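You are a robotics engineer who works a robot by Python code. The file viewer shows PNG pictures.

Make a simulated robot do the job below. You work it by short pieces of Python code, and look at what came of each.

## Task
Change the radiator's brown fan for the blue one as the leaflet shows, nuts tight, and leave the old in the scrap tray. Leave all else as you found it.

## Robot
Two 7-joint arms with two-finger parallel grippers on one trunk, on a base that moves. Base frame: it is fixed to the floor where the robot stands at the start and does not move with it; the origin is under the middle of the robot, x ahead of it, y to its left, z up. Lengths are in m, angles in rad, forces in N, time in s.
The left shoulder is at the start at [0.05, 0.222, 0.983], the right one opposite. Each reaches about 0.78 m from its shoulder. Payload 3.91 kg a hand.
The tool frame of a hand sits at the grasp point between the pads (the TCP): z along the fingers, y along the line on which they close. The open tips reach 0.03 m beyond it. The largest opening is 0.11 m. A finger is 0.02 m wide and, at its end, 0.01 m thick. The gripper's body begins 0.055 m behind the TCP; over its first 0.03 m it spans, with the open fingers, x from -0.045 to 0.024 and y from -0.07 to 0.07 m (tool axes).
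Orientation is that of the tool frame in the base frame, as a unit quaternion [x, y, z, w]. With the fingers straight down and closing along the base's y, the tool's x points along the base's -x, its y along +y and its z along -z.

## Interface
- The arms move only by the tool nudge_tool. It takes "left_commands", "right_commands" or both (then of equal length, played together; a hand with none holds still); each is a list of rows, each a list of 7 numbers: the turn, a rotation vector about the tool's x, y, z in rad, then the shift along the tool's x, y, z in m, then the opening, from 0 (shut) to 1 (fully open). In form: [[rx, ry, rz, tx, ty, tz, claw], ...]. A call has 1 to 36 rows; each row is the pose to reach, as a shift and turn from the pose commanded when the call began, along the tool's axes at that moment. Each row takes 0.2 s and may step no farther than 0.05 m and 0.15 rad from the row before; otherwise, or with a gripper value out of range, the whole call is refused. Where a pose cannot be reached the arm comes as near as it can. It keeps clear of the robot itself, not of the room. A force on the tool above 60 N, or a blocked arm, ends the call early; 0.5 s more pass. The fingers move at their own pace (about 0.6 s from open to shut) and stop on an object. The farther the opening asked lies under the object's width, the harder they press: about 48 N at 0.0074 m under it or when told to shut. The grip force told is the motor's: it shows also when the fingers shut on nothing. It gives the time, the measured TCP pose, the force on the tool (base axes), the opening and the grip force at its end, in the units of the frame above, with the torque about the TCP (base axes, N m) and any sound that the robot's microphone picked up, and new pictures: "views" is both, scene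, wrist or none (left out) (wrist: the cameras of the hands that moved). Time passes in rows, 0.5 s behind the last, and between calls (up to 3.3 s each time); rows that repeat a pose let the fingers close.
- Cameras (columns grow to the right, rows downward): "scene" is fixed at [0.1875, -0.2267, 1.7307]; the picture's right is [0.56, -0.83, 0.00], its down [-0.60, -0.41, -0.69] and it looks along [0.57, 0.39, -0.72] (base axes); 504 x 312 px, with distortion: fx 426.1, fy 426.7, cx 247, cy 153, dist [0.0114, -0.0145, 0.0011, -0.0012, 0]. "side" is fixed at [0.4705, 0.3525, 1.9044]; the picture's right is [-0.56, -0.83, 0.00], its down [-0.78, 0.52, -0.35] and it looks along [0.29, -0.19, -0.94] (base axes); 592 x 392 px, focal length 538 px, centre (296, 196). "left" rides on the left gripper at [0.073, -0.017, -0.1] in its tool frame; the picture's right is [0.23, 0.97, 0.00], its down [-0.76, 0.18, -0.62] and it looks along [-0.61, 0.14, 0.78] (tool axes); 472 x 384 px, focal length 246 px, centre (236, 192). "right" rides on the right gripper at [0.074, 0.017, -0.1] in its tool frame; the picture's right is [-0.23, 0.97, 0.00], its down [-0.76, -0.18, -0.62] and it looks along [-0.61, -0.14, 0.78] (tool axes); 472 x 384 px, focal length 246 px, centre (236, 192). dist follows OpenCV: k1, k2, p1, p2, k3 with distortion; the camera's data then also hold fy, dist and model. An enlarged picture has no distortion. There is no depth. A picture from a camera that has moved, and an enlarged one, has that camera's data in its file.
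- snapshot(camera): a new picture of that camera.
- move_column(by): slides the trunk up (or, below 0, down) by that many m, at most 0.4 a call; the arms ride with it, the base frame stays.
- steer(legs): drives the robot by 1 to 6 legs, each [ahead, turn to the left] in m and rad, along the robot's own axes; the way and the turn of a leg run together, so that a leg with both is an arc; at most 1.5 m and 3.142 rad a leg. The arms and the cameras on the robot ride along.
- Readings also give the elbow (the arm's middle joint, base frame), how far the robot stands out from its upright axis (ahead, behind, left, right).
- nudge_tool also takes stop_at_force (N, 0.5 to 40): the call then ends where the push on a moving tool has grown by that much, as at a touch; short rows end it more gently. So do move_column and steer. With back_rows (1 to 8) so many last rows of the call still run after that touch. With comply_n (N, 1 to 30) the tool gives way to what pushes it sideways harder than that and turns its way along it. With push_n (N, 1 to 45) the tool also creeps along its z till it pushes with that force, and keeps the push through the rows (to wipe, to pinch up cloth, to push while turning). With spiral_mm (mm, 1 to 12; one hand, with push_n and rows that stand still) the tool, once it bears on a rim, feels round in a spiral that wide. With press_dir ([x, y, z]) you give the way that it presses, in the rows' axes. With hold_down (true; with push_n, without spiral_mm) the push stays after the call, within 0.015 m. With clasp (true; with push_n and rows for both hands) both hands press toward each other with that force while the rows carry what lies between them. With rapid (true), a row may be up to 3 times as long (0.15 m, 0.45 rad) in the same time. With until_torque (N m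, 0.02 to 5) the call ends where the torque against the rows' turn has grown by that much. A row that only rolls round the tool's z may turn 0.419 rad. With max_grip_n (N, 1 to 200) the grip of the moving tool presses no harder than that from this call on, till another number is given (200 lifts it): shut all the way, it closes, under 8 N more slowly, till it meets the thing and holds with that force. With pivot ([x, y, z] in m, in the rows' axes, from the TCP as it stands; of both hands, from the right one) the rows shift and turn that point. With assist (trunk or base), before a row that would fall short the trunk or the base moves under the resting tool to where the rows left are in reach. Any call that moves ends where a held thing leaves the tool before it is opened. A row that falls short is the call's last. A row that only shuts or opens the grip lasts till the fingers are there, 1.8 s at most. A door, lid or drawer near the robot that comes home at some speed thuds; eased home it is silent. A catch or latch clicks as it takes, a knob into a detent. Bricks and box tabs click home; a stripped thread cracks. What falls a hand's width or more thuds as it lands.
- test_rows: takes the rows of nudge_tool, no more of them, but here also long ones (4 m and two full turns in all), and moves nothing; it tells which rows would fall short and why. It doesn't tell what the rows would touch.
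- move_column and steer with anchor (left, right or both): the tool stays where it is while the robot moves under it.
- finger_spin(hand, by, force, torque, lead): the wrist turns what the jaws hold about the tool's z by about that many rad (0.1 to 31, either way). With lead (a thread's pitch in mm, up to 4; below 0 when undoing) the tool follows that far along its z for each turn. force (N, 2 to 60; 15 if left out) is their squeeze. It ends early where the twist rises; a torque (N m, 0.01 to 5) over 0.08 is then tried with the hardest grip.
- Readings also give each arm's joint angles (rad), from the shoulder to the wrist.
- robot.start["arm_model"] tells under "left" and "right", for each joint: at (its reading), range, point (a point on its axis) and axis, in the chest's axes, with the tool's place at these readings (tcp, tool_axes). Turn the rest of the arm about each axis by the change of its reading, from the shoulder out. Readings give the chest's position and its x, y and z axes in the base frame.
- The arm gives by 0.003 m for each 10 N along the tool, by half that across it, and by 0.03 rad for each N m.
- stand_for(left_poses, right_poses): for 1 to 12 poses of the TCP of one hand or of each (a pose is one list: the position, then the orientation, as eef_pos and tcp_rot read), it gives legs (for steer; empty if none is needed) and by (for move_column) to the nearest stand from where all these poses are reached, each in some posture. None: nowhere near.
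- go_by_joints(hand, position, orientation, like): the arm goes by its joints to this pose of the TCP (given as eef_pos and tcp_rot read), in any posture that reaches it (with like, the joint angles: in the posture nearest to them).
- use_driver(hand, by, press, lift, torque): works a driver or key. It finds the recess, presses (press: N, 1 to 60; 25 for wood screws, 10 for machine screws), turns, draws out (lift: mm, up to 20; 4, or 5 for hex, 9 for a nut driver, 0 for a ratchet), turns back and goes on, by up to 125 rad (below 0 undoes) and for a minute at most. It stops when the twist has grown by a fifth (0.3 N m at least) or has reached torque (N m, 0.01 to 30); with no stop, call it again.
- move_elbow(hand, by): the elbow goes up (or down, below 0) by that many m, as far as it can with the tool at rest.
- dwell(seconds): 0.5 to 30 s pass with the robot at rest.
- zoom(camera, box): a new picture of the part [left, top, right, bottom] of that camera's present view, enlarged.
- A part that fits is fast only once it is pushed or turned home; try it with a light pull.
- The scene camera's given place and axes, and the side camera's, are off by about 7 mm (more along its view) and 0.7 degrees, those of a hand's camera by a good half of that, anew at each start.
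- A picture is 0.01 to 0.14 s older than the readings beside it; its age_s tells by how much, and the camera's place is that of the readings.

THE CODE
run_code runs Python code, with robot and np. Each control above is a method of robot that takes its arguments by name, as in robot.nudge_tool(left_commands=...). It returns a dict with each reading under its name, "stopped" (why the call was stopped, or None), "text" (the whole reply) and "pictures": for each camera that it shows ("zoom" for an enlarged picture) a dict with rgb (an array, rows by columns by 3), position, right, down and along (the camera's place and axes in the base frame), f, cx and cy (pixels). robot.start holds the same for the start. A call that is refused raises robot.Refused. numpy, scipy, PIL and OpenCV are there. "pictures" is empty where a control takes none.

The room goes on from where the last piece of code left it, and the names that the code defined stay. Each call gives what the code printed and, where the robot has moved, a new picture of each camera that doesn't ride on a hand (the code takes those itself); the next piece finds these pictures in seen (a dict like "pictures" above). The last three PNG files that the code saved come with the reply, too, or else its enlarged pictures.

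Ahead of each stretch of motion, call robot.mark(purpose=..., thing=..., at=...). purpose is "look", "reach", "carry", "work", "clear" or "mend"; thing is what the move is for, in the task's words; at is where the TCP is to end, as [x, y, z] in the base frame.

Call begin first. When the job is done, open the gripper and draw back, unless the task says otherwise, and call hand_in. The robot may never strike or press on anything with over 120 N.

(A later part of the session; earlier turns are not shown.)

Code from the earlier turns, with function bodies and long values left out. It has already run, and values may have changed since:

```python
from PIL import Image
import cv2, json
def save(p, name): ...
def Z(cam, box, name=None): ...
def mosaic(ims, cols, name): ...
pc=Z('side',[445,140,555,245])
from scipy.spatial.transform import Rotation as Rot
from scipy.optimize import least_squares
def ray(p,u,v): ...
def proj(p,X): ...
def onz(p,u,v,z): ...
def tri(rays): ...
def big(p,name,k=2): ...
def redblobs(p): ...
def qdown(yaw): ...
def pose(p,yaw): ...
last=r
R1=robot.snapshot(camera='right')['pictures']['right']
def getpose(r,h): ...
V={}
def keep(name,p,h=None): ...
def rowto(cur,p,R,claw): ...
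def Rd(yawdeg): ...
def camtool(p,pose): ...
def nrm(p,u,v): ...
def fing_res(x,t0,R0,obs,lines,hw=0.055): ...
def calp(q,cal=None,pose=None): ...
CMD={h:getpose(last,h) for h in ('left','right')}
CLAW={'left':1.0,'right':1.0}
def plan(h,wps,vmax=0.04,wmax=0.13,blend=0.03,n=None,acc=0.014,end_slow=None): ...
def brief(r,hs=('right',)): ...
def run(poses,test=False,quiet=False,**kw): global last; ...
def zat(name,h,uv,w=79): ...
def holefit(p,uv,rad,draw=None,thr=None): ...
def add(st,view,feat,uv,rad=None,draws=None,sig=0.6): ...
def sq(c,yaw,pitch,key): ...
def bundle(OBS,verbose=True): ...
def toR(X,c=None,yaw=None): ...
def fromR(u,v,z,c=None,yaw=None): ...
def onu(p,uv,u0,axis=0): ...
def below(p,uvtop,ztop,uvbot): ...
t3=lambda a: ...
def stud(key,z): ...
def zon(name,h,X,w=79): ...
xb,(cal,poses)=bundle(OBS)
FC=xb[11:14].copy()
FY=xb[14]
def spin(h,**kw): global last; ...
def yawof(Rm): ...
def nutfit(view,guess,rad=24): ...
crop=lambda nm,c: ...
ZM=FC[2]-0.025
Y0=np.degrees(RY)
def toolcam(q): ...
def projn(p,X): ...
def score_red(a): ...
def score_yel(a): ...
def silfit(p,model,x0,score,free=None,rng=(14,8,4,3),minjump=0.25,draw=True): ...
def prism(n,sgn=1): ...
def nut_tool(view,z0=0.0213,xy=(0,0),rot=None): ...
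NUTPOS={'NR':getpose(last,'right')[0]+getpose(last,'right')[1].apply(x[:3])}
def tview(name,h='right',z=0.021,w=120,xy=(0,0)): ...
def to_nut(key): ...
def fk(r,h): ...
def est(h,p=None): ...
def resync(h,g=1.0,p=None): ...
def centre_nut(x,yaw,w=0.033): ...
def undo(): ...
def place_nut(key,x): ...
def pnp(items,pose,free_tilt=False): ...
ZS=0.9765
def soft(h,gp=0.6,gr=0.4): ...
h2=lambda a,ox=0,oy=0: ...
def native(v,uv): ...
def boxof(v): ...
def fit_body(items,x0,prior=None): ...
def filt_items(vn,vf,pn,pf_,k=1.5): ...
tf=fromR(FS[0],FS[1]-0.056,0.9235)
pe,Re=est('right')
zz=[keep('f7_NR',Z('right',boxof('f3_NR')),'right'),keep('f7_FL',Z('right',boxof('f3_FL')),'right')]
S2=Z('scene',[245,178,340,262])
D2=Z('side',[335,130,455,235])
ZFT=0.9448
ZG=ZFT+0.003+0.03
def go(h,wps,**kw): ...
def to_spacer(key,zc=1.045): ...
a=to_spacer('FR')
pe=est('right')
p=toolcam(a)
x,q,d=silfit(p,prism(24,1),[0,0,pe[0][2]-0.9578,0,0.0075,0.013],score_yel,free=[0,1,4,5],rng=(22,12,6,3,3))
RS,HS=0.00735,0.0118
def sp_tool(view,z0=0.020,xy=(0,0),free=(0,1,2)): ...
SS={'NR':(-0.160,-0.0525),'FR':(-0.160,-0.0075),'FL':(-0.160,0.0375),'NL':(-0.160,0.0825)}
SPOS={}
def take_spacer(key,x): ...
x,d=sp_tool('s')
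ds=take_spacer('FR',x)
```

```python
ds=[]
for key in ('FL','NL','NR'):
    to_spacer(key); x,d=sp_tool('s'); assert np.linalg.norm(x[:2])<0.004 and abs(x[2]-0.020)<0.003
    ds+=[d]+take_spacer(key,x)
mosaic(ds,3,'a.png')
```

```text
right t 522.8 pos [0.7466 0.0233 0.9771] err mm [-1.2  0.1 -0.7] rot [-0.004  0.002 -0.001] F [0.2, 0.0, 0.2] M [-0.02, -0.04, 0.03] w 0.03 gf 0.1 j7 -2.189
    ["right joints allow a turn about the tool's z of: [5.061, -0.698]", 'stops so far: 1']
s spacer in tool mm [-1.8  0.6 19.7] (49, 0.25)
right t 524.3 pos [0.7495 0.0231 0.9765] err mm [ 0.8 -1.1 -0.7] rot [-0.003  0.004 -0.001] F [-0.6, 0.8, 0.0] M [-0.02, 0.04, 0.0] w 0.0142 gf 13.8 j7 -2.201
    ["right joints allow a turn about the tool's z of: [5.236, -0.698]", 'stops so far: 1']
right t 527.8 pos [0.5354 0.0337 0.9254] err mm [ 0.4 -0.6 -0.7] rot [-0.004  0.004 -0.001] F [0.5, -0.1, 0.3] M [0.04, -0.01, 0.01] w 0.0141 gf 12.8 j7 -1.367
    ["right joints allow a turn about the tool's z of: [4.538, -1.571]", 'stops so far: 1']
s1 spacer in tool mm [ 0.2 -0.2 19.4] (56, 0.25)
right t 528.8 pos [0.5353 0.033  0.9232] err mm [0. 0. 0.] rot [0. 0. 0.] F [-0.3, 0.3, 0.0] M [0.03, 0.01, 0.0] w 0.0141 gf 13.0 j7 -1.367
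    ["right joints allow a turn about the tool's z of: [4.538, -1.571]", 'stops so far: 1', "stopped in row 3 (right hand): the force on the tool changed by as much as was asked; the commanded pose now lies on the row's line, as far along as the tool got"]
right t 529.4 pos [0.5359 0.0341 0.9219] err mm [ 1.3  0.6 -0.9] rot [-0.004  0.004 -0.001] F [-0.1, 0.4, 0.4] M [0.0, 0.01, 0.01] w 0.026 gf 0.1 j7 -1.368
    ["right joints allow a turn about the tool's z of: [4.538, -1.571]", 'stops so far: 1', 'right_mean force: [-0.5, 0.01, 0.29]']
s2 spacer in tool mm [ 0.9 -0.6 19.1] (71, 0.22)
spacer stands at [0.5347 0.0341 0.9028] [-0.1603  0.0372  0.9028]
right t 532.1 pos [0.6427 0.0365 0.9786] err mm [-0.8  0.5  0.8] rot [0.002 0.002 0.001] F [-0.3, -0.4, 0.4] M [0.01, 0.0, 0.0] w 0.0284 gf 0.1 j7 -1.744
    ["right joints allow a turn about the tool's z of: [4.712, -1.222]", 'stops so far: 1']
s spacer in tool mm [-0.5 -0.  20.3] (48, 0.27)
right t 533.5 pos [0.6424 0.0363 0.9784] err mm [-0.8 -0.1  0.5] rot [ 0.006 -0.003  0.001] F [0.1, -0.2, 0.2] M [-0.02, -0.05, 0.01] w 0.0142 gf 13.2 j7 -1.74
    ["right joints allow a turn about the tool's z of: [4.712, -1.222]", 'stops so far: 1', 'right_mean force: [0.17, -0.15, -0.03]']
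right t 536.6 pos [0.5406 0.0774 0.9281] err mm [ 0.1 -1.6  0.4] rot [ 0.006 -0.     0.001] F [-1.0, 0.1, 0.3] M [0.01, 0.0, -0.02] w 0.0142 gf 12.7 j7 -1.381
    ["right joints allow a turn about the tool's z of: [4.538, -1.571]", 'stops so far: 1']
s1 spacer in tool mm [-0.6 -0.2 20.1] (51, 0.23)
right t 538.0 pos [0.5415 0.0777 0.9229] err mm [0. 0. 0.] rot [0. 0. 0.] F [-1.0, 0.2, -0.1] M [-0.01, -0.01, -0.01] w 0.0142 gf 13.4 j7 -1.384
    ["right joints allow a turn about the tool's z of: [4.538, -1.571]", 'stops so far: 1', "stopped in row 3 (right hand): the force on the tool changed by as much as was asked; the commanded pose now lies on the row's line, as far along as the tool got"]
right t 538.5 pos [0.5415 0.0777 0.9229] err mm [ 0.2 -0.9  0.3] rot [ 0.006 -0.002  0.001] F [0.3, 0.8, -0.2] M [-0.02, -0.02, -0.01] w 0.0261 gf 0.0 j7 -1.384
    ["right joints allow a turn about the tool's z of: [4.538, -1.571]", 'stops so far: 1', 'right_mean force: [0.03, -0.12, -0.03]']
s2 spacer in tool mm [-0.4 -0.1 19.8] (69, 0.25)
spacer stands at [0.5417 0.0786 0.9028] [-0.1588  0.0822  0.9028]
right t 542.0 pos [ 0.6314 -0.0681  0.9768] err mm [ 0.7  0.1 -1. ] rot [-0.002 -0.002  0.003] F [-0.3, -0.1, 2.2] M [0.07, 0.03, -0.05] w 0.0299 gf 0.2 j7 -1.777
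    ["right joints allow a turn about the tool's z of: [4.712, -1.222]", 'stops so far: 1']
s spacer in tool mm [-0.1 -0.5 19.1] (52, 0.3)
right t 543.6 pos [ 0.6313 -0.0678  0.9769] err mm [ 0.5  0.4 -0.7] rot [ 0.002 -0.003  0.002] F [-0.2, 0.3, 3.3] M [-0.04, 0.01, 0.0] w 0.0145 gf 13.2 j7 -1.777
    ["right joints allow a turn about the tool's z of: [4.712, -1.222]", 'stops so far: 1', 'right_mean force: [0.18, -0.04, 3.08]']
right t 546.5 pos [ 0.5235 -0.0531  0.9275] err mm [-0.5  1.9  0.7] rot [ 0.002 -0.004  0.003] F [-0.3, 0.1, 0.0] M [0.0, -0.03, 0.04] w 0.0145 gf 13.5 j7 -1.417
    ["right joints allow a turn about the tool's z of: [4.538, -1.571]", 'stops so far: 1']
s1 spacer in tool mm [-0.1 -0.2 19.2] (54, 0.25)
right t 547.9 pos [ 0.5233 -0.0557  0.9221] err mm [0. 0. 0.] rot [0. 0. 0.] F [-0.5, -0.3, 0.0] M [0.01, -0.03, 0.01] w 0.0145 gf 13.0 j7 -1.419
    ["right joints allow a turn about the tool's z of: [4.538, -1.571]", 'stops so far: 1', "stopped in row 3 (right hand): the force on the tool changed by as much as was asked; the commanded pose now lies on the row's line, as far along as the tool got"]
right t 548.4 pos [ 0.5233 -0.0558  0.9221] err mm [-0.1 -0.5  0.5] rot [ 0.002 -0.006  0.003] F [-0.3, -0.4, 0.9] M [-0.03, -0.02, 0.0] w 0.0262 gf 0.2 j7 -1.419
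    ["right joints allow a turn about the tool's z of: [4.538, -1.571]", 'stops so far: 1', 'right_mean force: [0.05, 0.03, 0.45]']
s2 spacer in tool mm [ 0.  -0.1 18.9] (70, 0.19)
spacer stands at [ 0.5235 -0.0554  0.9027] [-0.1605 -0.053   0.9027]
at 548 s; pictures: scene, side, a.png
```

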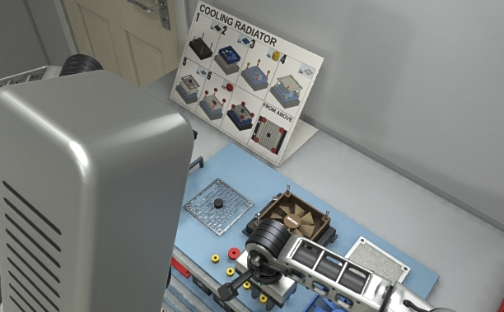

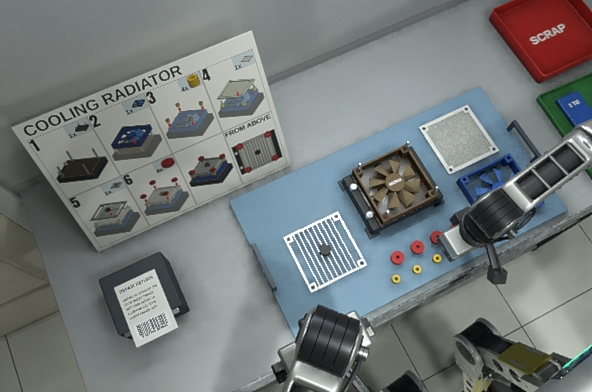

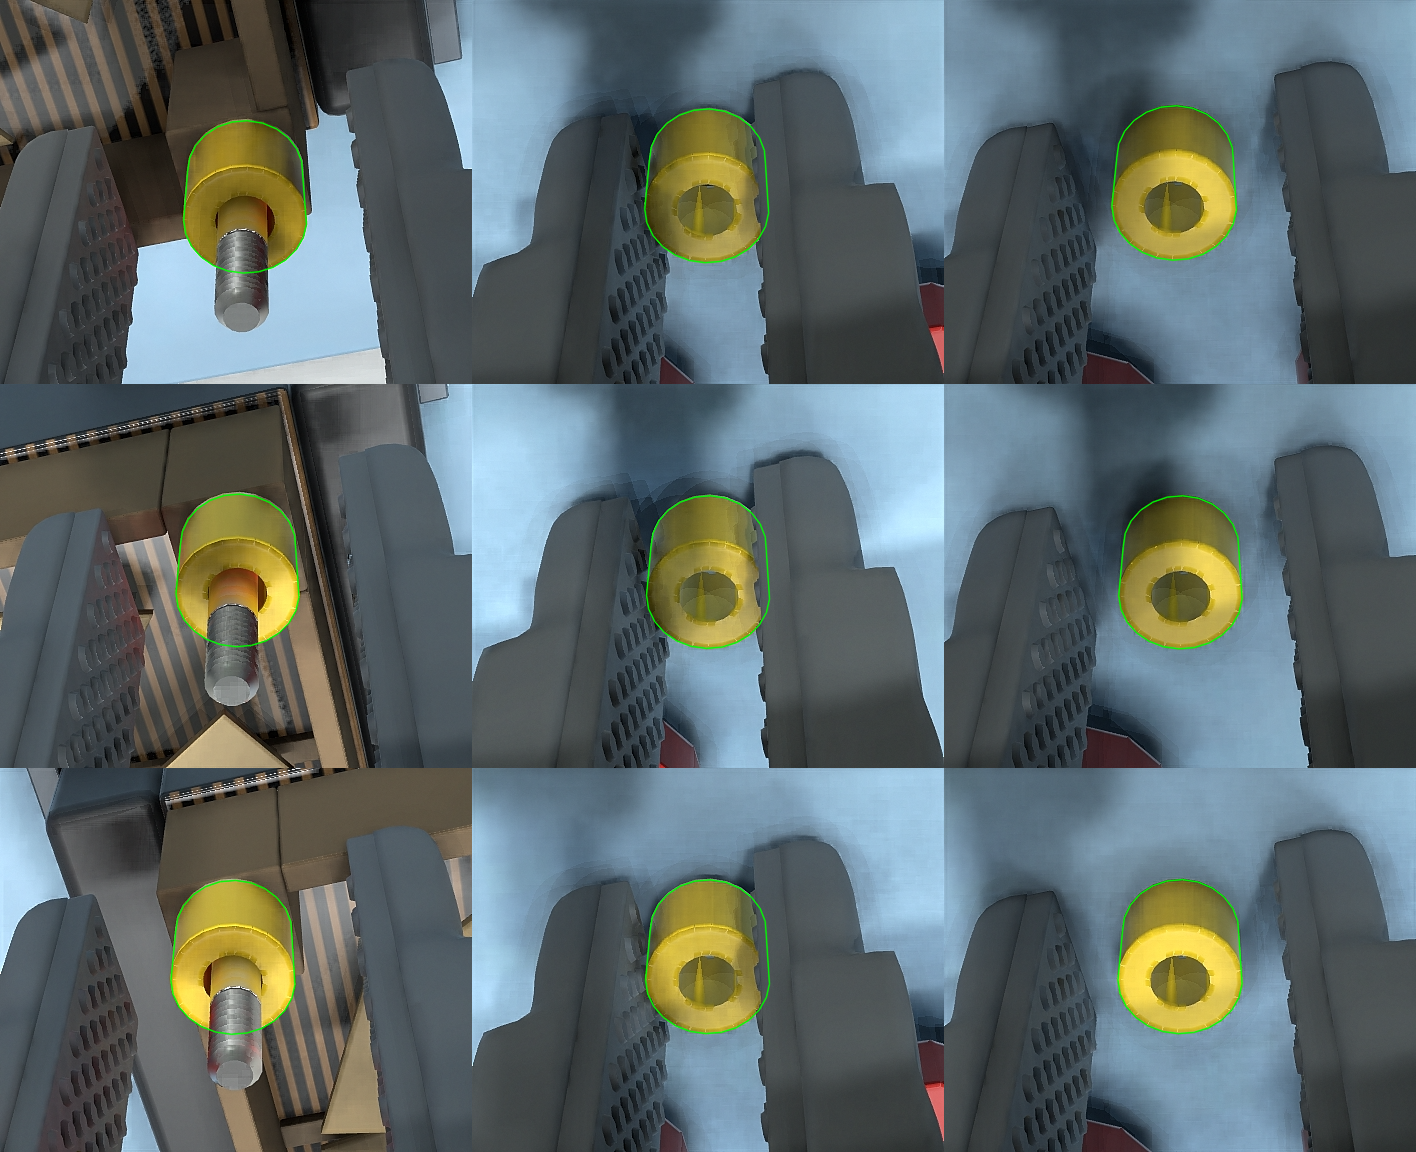

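```python
A=calp(V['r1_fan'],pose=poses['r1']);B=calp(V['r2_fan'],pose=poses['r2'])
a_=[(432,150),(315,212),(500,168),(613,207),(663,282),(700,381),(697,466),(652,547),(603,612),(503,626),(438,647),(342,580),(288,553),(243,430),(231,377),(275,247),(466,425),(497,337),(548,388)]
b_=[(275,600),(192,652),(302,600),(405,628),(437,670),(501,747),(504,802),(506,864),(475,910),(432,927),(378,945),(322,910),(265,893),(224,820),(182,779),(197,686),(339,792),(332,727),(388,758)]
for a,b in zip(a_,b_):
    X,e=tri([ray(A,a[0]/2,a[1]/2),ray(B,b[0]/1.33,b[1]/1.33-384)]); q=toR(X,FC,FY); print(np.round(q[:2]*1000,1),'r',round(np.hypot(*q[:2])*1000,1),'ang',round(np.degrees(np.arctan2(q[1],q[0]))),'below top',round((FC[2]-X[2])*1000,1),round(e[0]*1000,2))
for uv in ((108,146),(730,74),(772,676),(245,724),(190,135),(193,156),(205,222),(375,425),(557,425),(157-21,184),(157+21,184)): print(np.round(toR(onz(A,uv[0]/2,uv[1]/2,FC[2]),FC,FY)[:2]*1000,1))
S3=Z('scene',[235,178,340,262]); D3=Z('side',[335,130,455,235]); big(D3,'b.png',2); E=Z('side',[470,0,592,100]); big(E,'a.png',2)
```

```text
[-49.6  -0.1] r 49.6 ang -180 below top 19.1 0.19
[-43.5 -23.6] r 49.5 ang -152 below top 4.6 0.07
[-47.7  14.2] r 49.7 ang 163 below top 5.2 0.06
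[-35.4  34.8] r 49.6 ang 135 below top 17.6 0.3
[-23.8  44. ] r 50.1 ang 118 below top 3.8 0.02
[ 0.4 49.5] r 49.5 ang 89 below top 16.9 0.35
[14.1 47.5] r 49.6 ang 73 below top 5.3 0.07
[34.7 35.8] r 49.8 ang 46 below top 16.6 0.01
[43.6 23.9] r 49.7 ang 29 below top 4.1 0.08
[49.9 -0.2] r 49.9 ang 0 below top 18.4 0.22
[ 47.2 -13.7] r 49.1 ang -16 below top 2.7 0.01
[ 35.4 -34.9] r 49.7 ang -45 below top 17.6 0.02
[ 23.3 -43. ] r 48.9 ang -62 below top 4.7 0.21
[  0.6 -49.9] r 49.9 ang -89 below top 16.8 0.39
[-14.4 -47. ] r 49.2 ang -107 below top 3.5 0.15
[-35.3 -35.1] r 49.8 ang -135 below top 17.3 0.09
[-0.7  0.3] r 0.7 ang 157 below top 0.6 0.16
[-17.9   9.5] r 20.3 ang 152 below top -2.5 0.46
[-5.5 18.1] r 18.9 ang 107 below top 4.4 0.08
[-60.2 -60.3]
[-60.4  60.4]
[60.4 60.2]
[ 59.7 -60. ]
[-60.5 -44. ]
[-56.8 -44.3]
[-44.9 -44.7]
[ -2.9 -18.5]
[ 0.9 19.3]
[-53.  -56.6]
[-52.2 -48.4]
at 548 s; pictures: b.png, a.png
```

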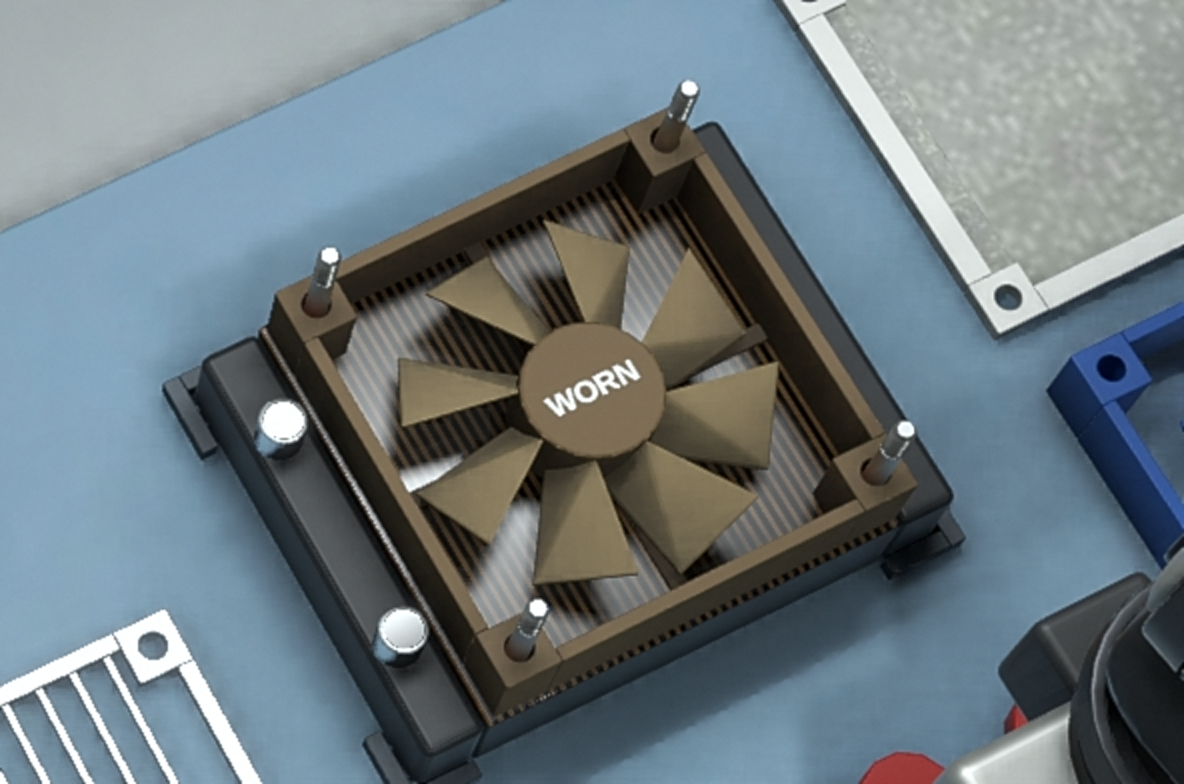

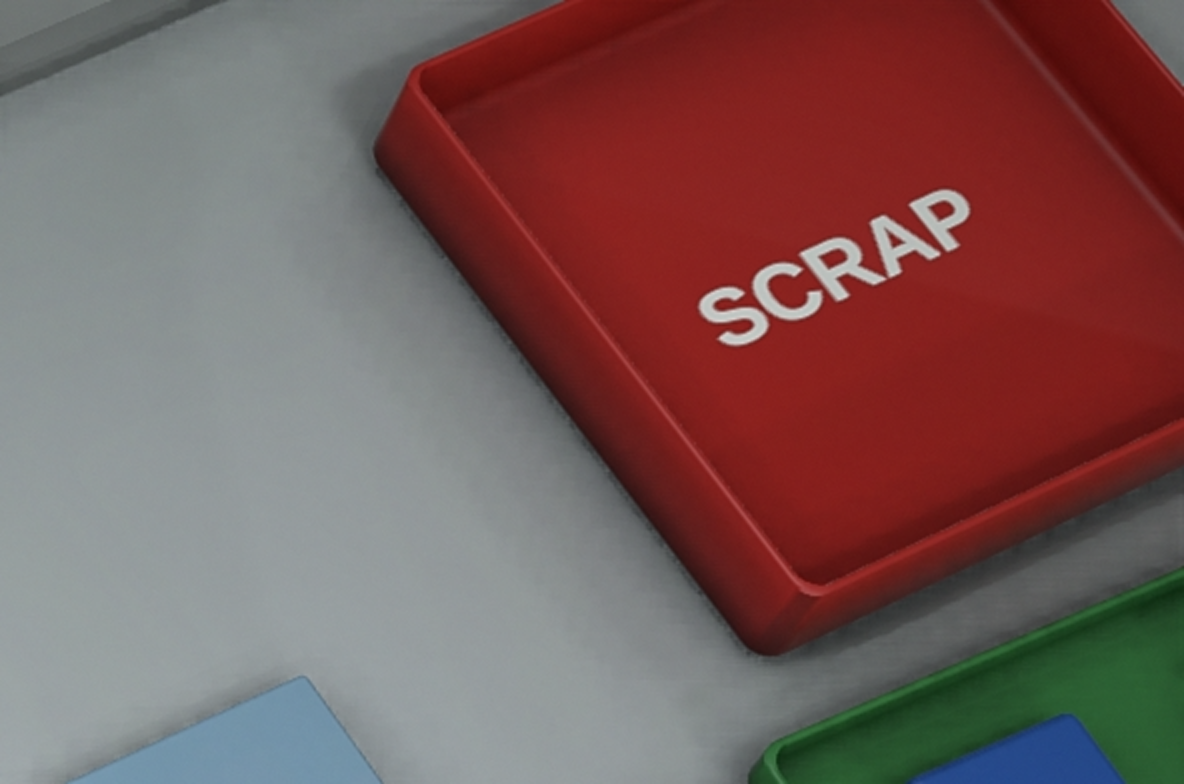

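```python
its=[(D3,(688/2,89/2),stud('FR',ZS)),(D3,(330/2,256/2),stud('FL',ZS)),(D3,(538/2,608/2),stud('NL',ZS)),(D3,(905/2,429/2),stud('NR',ZS)),
     (D3,(1111/2,368/2),sq(FC,FY,0.105,'FL')),(pc,(328,459-392),sq(FC,FY,0.105,'FR')),(pc,(442,622-392),sq(FC,FY,0.105,'NR')),(pc,(274.5,707.5-392),sq(FC,FY,0.105,'NL')),
     (E,(304/2,675/2),fromR(0.1272,-0.2959,ZM)),(D2,(1062/2,726/2),NUTPOS['NR'])]
def adj(p,x):
    Rm=Rot.from_rotvec(x[3:]); o=dict(p); o.update(position=p['position']+x[:3],right=Rm.apply(p['right']),down=Rm.apply(p['down']),along=Rm.apply(p['along'])); return o
s=least_squares(lambda x:np.r_[np.concatenate([(proj(adj(p,x),X)-uv)/1.2 for p,uv,X in its]),x[:3]/0.008,x[3:]/0.012],np.zeros(6),x_scale=0.001); XD=s.x; print(XD,np.round(s.fun,1))
Ec=adj(E,XD); r2c=calp(V['r2'],pose=poses['r2']); r1c=calp(dict(R1,hand='right'),pose=poses['r1'])
cL=calp(V['r1_fL'],pose=poses['r1'])
X,e=tri([ray(Ec,416/2,68/2),ray(cL,752/2,655/2)]); print('far left top',X,toR(X),e)
zt=X[2]
print('near left top',toR(onz(Ec,810/2,598/2,zt)),'near right top',toR(onz(cL,24/2,322/2,zt)),'near edge',toR(onz(Ec,1180/2,425/2,zt)))
print('bottoms',toR(onz(Ec,374/2,155/2,0.886)),toR(onz(Ec,765/2,657/2,0.886)),below(Ec,(416/2,68/2),zt,(374/2,155/2)))
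print('text',toR(onz(Ec,835/2,268/2,0.889)),onz(Ec,835/2,268/2,0.889),tri([ray(Ec,835/2,268/2),ray(r2c,96/2,484/2)]))
```

```text
[ 0.0033 -0.0057 -0.0005  0.0008 -0.0002  0.0077] [ 0.8 -0.6 -0.3 -0.2 -0.4  0.8  0.5  0.7 -0.3 -0.6  0.4 -1.   0.4  0.1 -0.7  0.  -0.4  1.3  0.  -0.6  0.4 -0.7 -0.1  0.1 -0.   0.6]
far left top [ 0.907  -0.4692  0.9192] [ 0.2708 -0.4167  0.9192] [np.float64(0.00019121331669881022), np.float64(0.0001912133166988084)]
near left top [ 0.076  -0.4142  0.9192] near right top [ 0.077  -0.6109  0.9192] near edge [ 0.0763 -0.538   0.9192]
bottoms [ 0.2681 -0.414   0.886 ] [ 0.0771 -0.4172  0.886 ] (np.float64(0.8815750410659069), np.float64(0.000632063252943522))
text [ 0.1742 -0.5088  0.889 ] [ 0.7998 -0.5488  0.889 ] (array([ 0.8001, -0.5504,  0.8873]), [np.float64(0.00022035828736050107), np.float64(0.00022035828736055655)])
at 548 s; pictures: none, as the robot has not moved
```

```python
ZFT=0.946
def Rt(yaw,tilt):  # tilt about tool x, deg
    return Rd(yaw)*Rot.from_euler('x',np.radians(tilt))
print(Rt(Y0-90,-4).apply([0,0,1]))
for u,v,z,tl in ((0.107,-0.495,0.934,0),(0.107,-0.495,0.99,0),(0.107,-0.495,0.934,-3),(0.107,-0.495,1.0,-3)):
    print(u,v,z,tl,robot.test_rows(right_commands=[rowto(CMD['right'],fromR(-0.058,0,1.05),Rd(Y0-90),1),rowto(CMD['right'],fromR(u,v,z),Rt(Y0-90,tl),1)])['text'])
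c=CMD['right'][0]; t=fromR(-0.058,0,0.969)
robot.mark(purpose='reach',thing='brown fan',at=list(t))
go('right',[([c[0],c[1],1.04],Rd(Y0-25),0.022),([t[0],t[1],1.045],Rd(Y0-90),0.013),(t,Rd(Y0-90),0.012)],end_slow=0.006)
O0=keep('o0',robot.snapshot(camera='right')['pictures']['right'],'right'); big(O0,'a.png',2)
zz=[zon('o0_NL','right',stud('NL',0.96),110),tview('o0_w',z=0.024,w=79)]
mosaic([cv2.resize(z['rgb'],None,fx=2,fy=2,interpolation=cv2.INTER_CUBIC) for z in zz],2,'b.png')
```

```text
[ 0.0692 -0.0085 -0.9976]
0.107 -0.495 0.934 0 every row is in reach
0.107 -0.495 0.99 0 every row is in reach
0.107 -0.495 0.934 -3 every row is in reach
0.107 -0.495 1.0 -3 every row is in reach
right t 552.7 pos [ 0.6306 -0.0156  0.9698] err mm [-1.1 -0.2  0.8] rot [-0.001  0.001  0.001] F [-0.1, 0.6, -0.9] M [0.01, 0.03, -0.01] w 0.0125 gf 0.0 j7 -0.154
    ["right joints allow a turn about the tool's z of: [3.142, -2.793]", 'stops so far: 1']
at 553 s; pictures: scene, side, a.png, b.png
```

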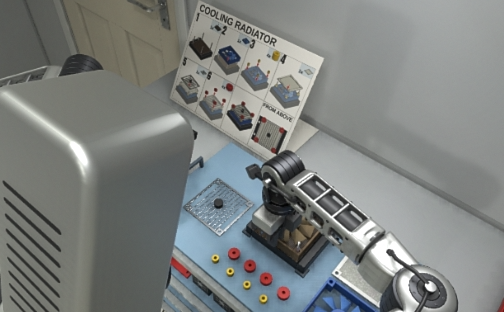

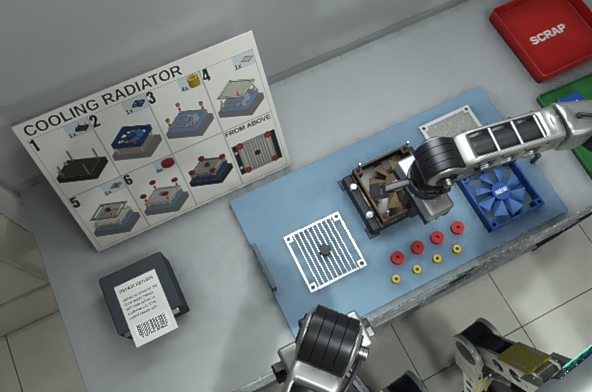

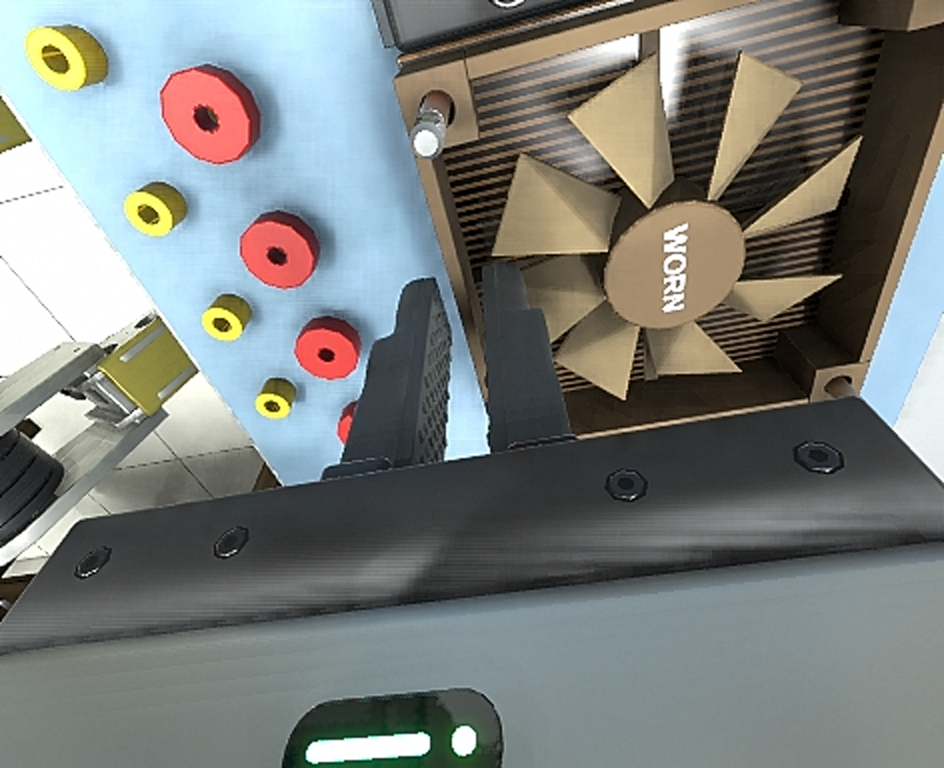

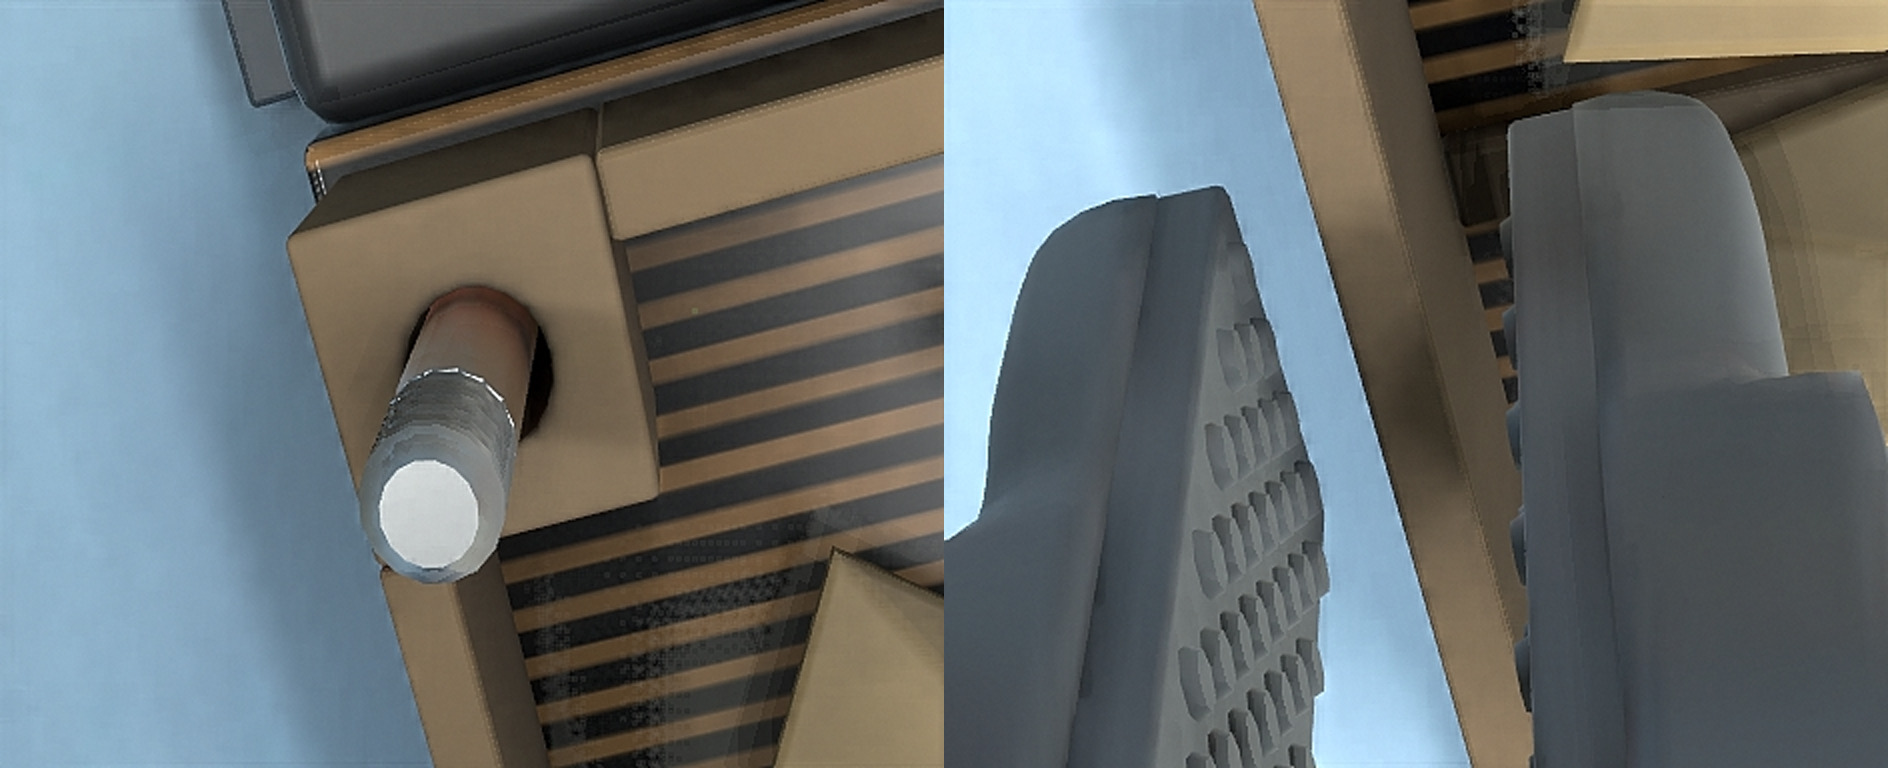

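```python
z=zon('o0_FR','right',stud('FR',0.95)); big(z,'a.png',2)
pe=est('right')
po=pnp([('o0_NL',np.array([429,514])/2,stud('NL',ZS))],pe)
print('tcp',toR(po[0]),(po[1]*Rd(Y0-90).inv()).as_rotvec())
p=calp(V['o0_NL'],pose=po)
for uv in ((287,240),(594,152),(660,497),(480,368),(940,57)): print(toR(onz(p,*h2(uv),ZFT)))
p=calp(V['o0_w'],pose=po)
for uv in ((1255,2),(1352,2),(1474,765),(1520,690)): print(toR(onz(p,*h2(uv,944),ZFT)))
print('hub',toR(onz(calp(O0,pose=po),675/2,264/2,ZFT)))
```

```text
pnp shift mm [ 1.1   1.23 -0.4 ] rot [-0.  0. -0.] res [ 0. -0.]
tcp [-0.0578  0.0008  0.9686] [-0.0017  0.0023  0.0014]
[-0.0599  0.0599  0.946 ]
[-0.0443  0.06    0.946 ]
[-0.0444  0.0444  0.946 ]
[-0.0521  0.0523  0.946 ]
[-0.0275  0.0601  0.946 ]
[-0.0599  0.0219  0.946 ]
[-0.0558  0.0209  0.946 ]
[-0.0596 -0.0211  0.946 ]
[-0.0563 -0.0169  0.946 ]
hub [-0.0002  0.0032  0.946 ]
at 553 s; pictures: a.png
```

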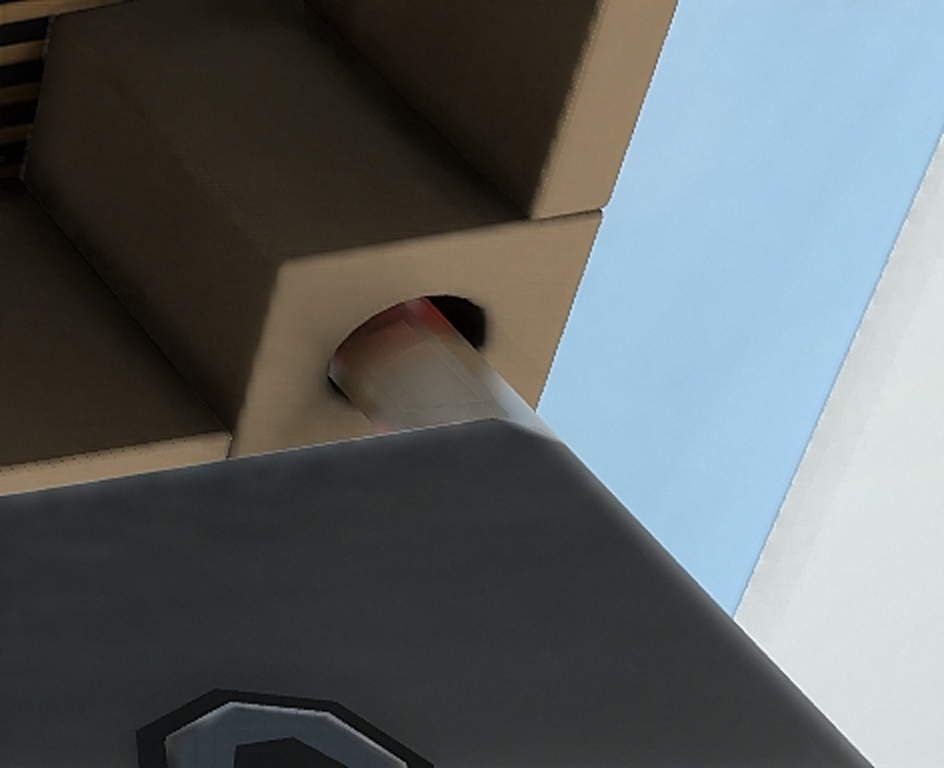

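```python
CMD['right']=(po[0],CMD['right'][1]); Ro=CMD['right'][1]
t=po[0].copy()
run({'right':[(t,Ro,0.0)]},max_grip_n=200)
zz=[keep('o1_NL',Z('right',boxof('o0_NL')),'right'),keep('o1_FR',Z('right',boxof('o0_FR')),'right')]
robot.mark(purpose='carry',thing='brown fan',at=list(fromR(0.107,-0.495,0.934)))
r=run({'right':[(t+[0,0,d],Ro,0.0) for d in np.arange(0.005,0.026,0.005)]},stop_at_force=7)
zz+=[keep('o2_NL',Z('right',boxof('o0_NL')),'right'),keep('o2_FR',Z('right',boxof('o0_FR')),'right')]
mosaic([cv2.resize(z['rgb'],None,fx=1.5,fy=1.5,interpolation=cv2.INTER_CUBIC) for z in zz],2,'b.png')
```

```text
right t 553.2 pos [ 0.6306 -0.0155  0.9696] err mm [-1.4 -0.9  1. ] rot [-0.001  0.001  0.001] F [0.0, 0.1, 0.2] M [0.0, -0.01, 0.02] w 0.003 gf 47.9 j7 -0.154
    ["right joints allow a turn about the tool's z of: [3.142, -2.793]", 'stops so far: 1', 'right_mean force: [0.08, -0.26, -0.1]']
right t 554.6 pos [ 0.6314 -0.015   0.9941] err mm [-0.6 -0.4  0.5] rot [-0.003  0.003  0.001] F [-0.8, 0.0, -1.2] M [0.03, 0.09, 0.02] w 0.003 gf 48.2 j7 -0.155
    ["right joints allow a turn about the tool's z of: [3.142, -2.793]", 'stops so far: 1']
at 555 s; pictures: scene, side, b.png
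```

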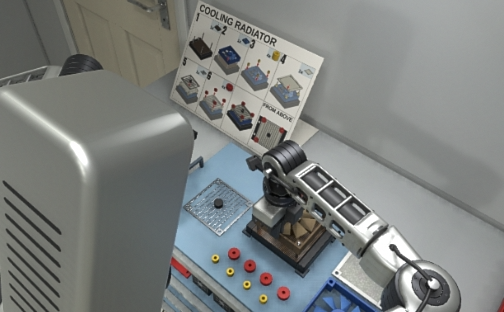

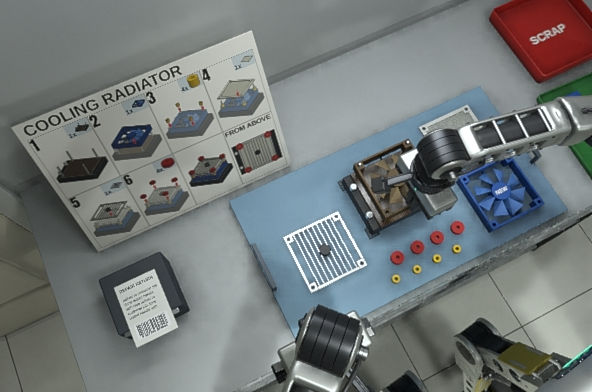

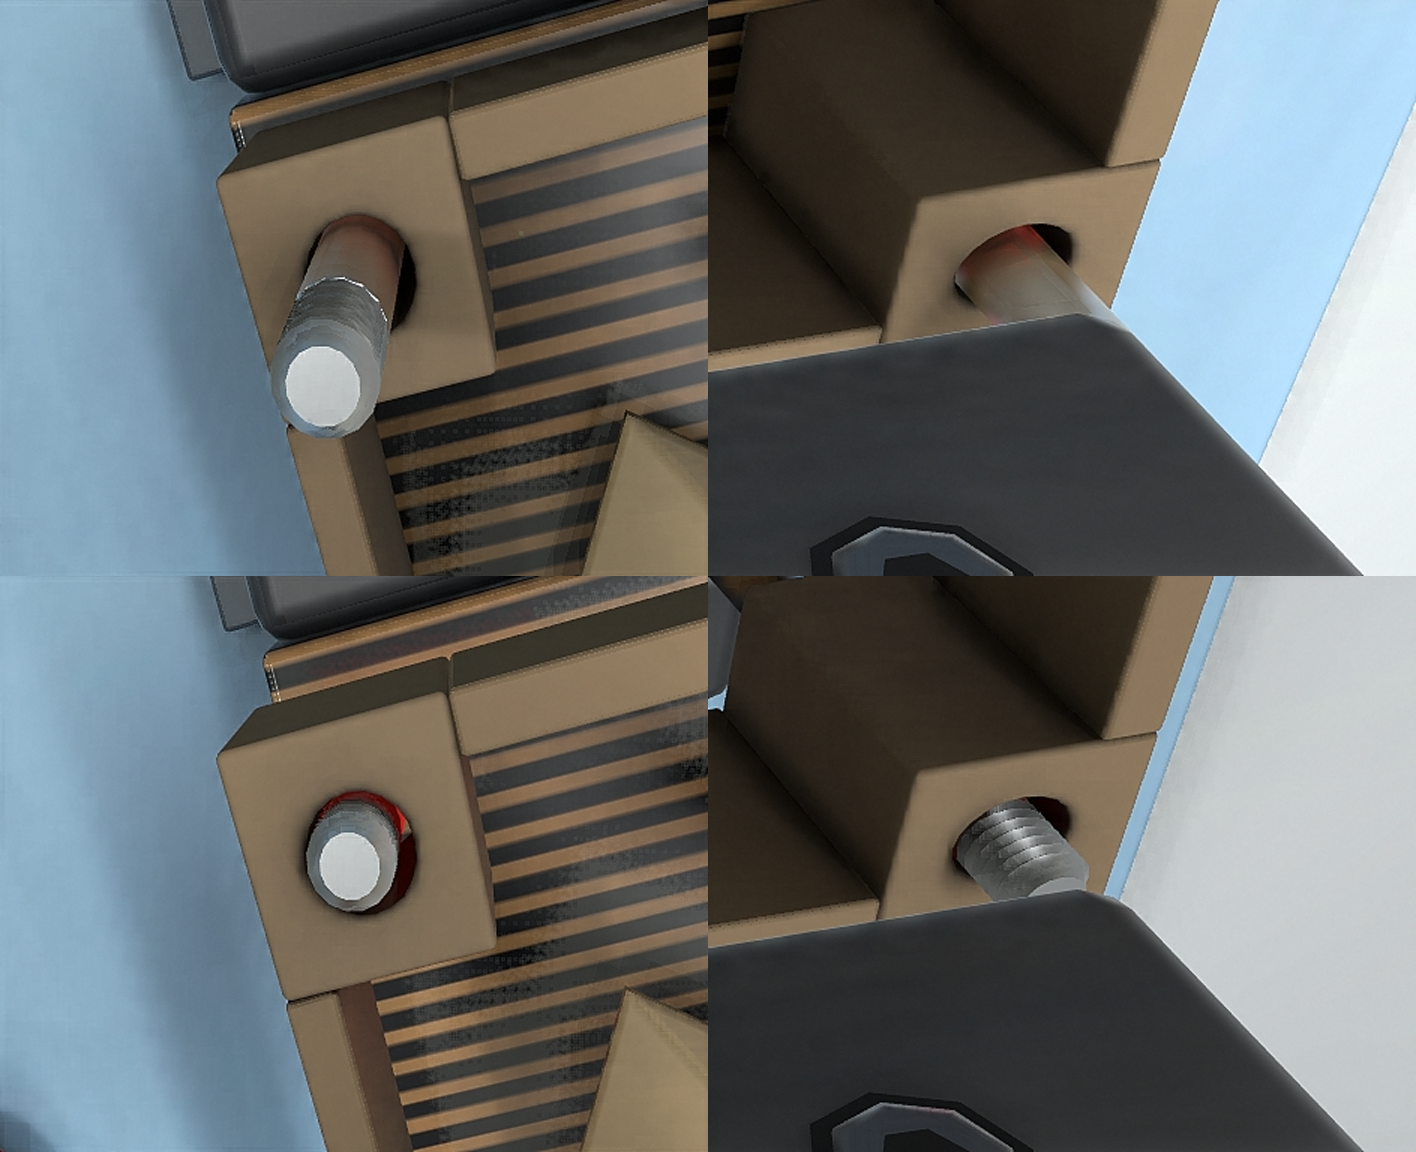

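```python
r=run({'right':[(t+[0,0,d],Ro,0.0) for d in np.arange(0.030,0.061,0.005)]},stop_at_force=7)
assert not r['stopped']
c=CMD['right'][0]; ts=fromR(0.108,-0.497,0.9346)
go('right',[([c[0],c[1],1.058],None,0.0),(fromR(0.01,-0.22,1.055),Rd(Y0-90),0.0),([ts[0],ts[1],1.02],Rd(Y0-90),0.0),(ts+[0,0,0.04],Rd(Y0-90),0.0)],vmax=0.04,acc=0.01,blend=0.03)
O3=keep('o3',robot.snapshot(camera='right')['pictures']['right'],'right'); big(O3,'a.png',2)
b=Z('side',[470,0,592,100]); big(b,'b.png',2)
```

```text
right t 556.4 pos [ 0.6315 -0.0154  1.0295] err mm [-0.5 -0.8  0.9] rot [-0.003  0.003  0.001] F [1.3, 0.1, -1.6] M [0.02, 0.05, -0.01] w 0.003 gf 47.8 j7 -0.157
    ["right joints allow a turn about the tool's z of: [3.142, -2.793]", 'stops so far: 1']
right t 560.9 pos [ 0.7344 -0.5288  0.974 ] err mm [-1.1  0.2 -0.6] rot [-0.003  0.003  0.001] F [-0.2, -0.7, -1.8] M [0.03, 0.08, -0.02] w 0.003 gf 47.8 j7 -1.78
    ["right joints allow a turn about the tool's z of: [4.712, -1.222]", 'stops so far: 1']
at 561 s; pictures: scene, side, a.png, b.png
```

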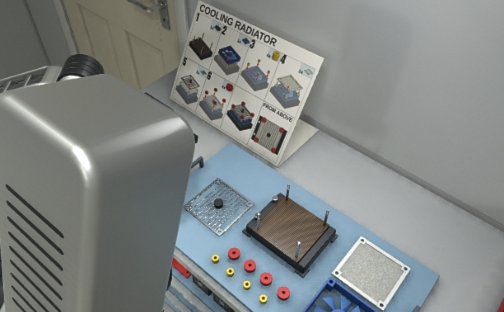

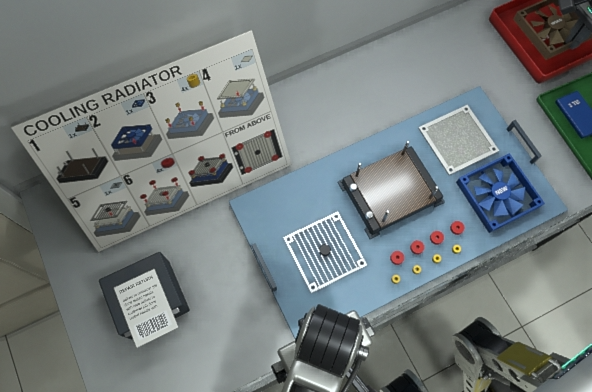

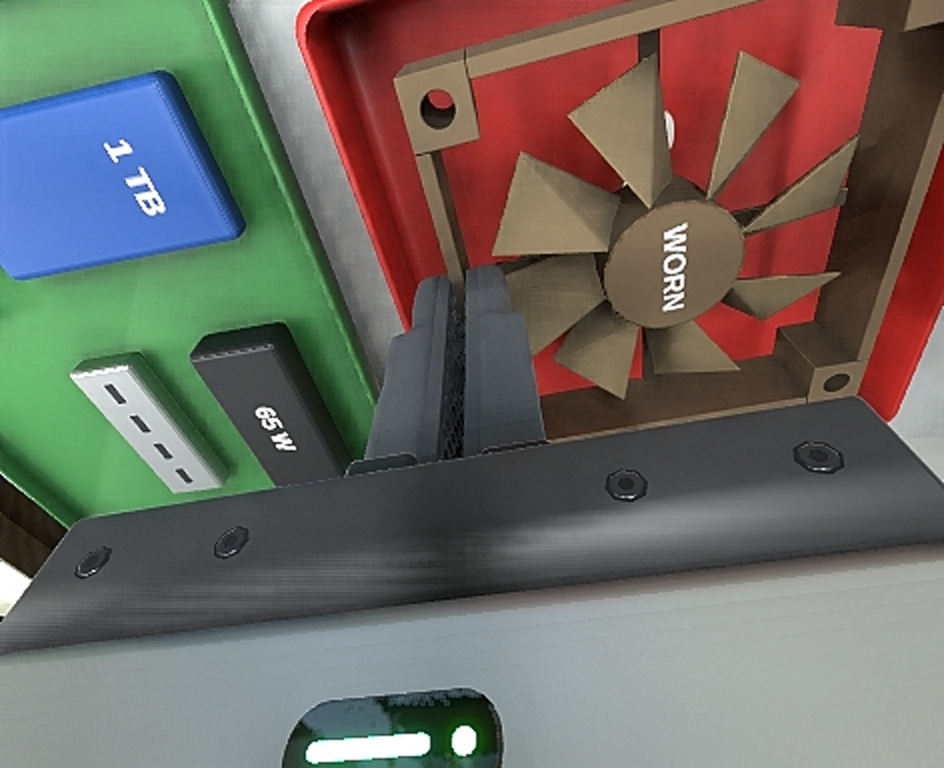

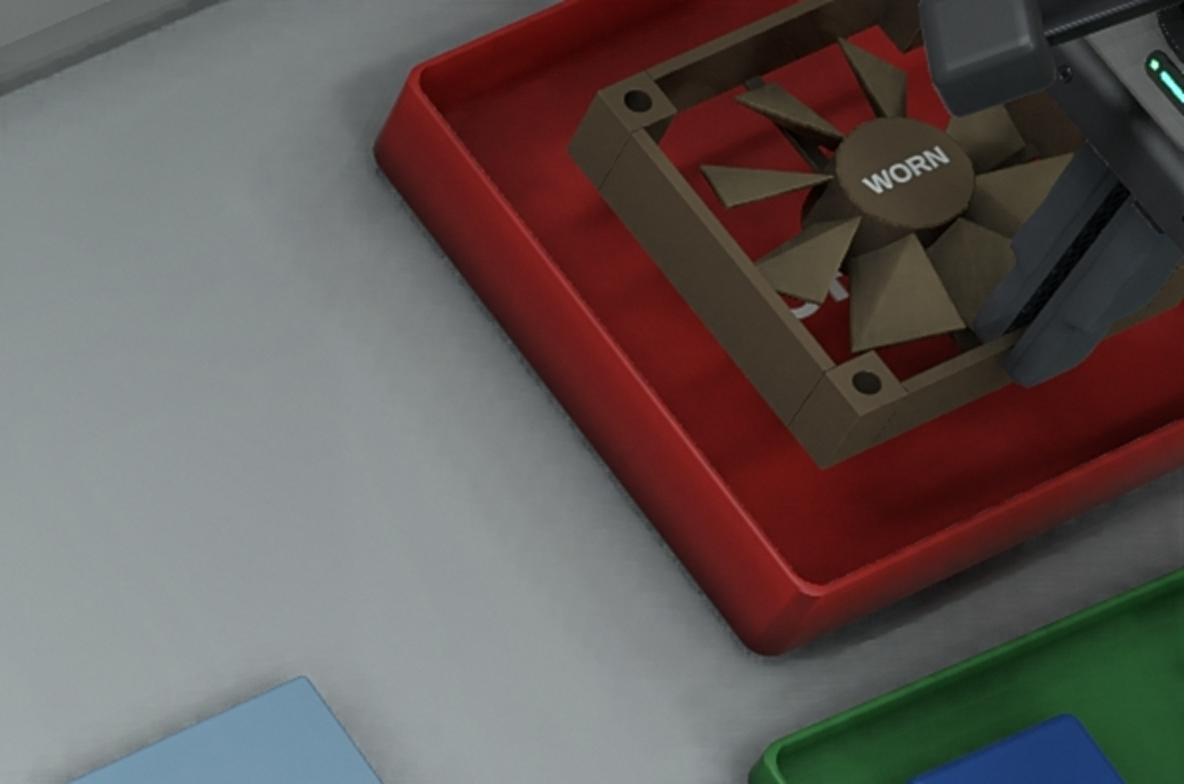

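```python
go('right',[(ts+[0,0,0.007],Rd(Y0-90),0.0)],acc=0.01)
r=run({'right':[(ts+[0,0,d],Rd(Y0-90),0.0) for d in (0.003,0,-0.003,-0.006,-0.008)]},stop_at_force=4)
assert r['stopped']
CMD['right']=(est('right')[0],Rd(Y0-90)); c=CMD['right'][0]
robot.mark(purpose='clear',thing='brown fan',at=list(c+[0,0,0.06]))
run({'right':[(c,Rd(Y0-90),0.013/0.11)]})
fr=toR(FC); tn=fromR(fr[0]-0.058,fr[1]-0.0003,FC[2]+0.0232)
robot.mark(purpose='reach',thing='blue fan',at=list(tn))
go('right',[([c[0],c[1],1.01],None,0.013),([tn[0],tn[1],1.0],Rd(Y0-90),0.013),(tn+[0,0,0.014],Rd(Y0-90),0.012)],end_slow=0.007,blend=0.03)
N0=keep('n0',robot.snapshot(camera='right')['pictures']['right'],'right'); big(N0,'a.png',2)
zz=[zon('n0_NL','right',sq(FC,FY,0.105,'NL')),zon('n0_FR','right',sq(FC,FY,0.105,'FR'))]
mosaic([cv2.resize(z['rgb'],None,fx=1.5,fy=1.5,interpolation=cv2.INTER_CUBIC) for z in zz],2,'b.png')
```

```text
right t 562.2 pos [ 0.7358 -0.5296  0.9418] err mm [ 0.3 -0.6  0.2] rot [-0.003  0.003  0.001] F [0.3, 0.0, -0.8] M [0.04, 0.04, 0.01] w 0.003 gf 47.8 j7 -1.787
    ["right joints allow a turn about the tool's z of: [4.712, -1.222]", 'stops so far: 1']
right t 563.8 pos [ 0.7345 -0.5293  0.9306] err mm [0. 0. 0.] rot [0. 0. 0.] F [1.0, 0.3, 0.6] M [-0.07, -0.01, 0.03] w 0.003 gf 48.1 j7 -1.787
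    ["right joints allow a turn about the tool's z of: [4.712, -1.222]", 'stops so far: 1', "stopped in row 5 (right hand): the force on the tool changed by as much as was asked; the commanded pose now lies on the row's line, as far along as the tool got"]
right t 564.4 pos [ 0.7345 -0.5292  0.9306] err mm [-0.7  0.2  0.3] rot [-0.003  0.     0.001] F [0.3, 0.4, -0.3] M [0.02, 0.01, -0.02] w 0.0132 gf 0.1 j7 -1.787
    ["right joints allow a turn about the tool's z of: [4.712, -1.222]", 'stops so far: 1', 'right_mean force: [0.07, -0.48, 0.25]']
right t 568.3 pos [ 0.5101 -0.1908  0.9528] err mm [0.7 0.4 0.8] rot [-0.003  0.     0.001] F [0.6, -1.1, 0.5] M [0.0, -0.02, 0.01] w 0.0132 gf 0.2 j7 -0.134
    ["right joints allow a turn about the tool's z of: [3.142, -2.793]", 'stops so far: 1']
at 568 s; pictures: scene, side, a.png, b.png
```

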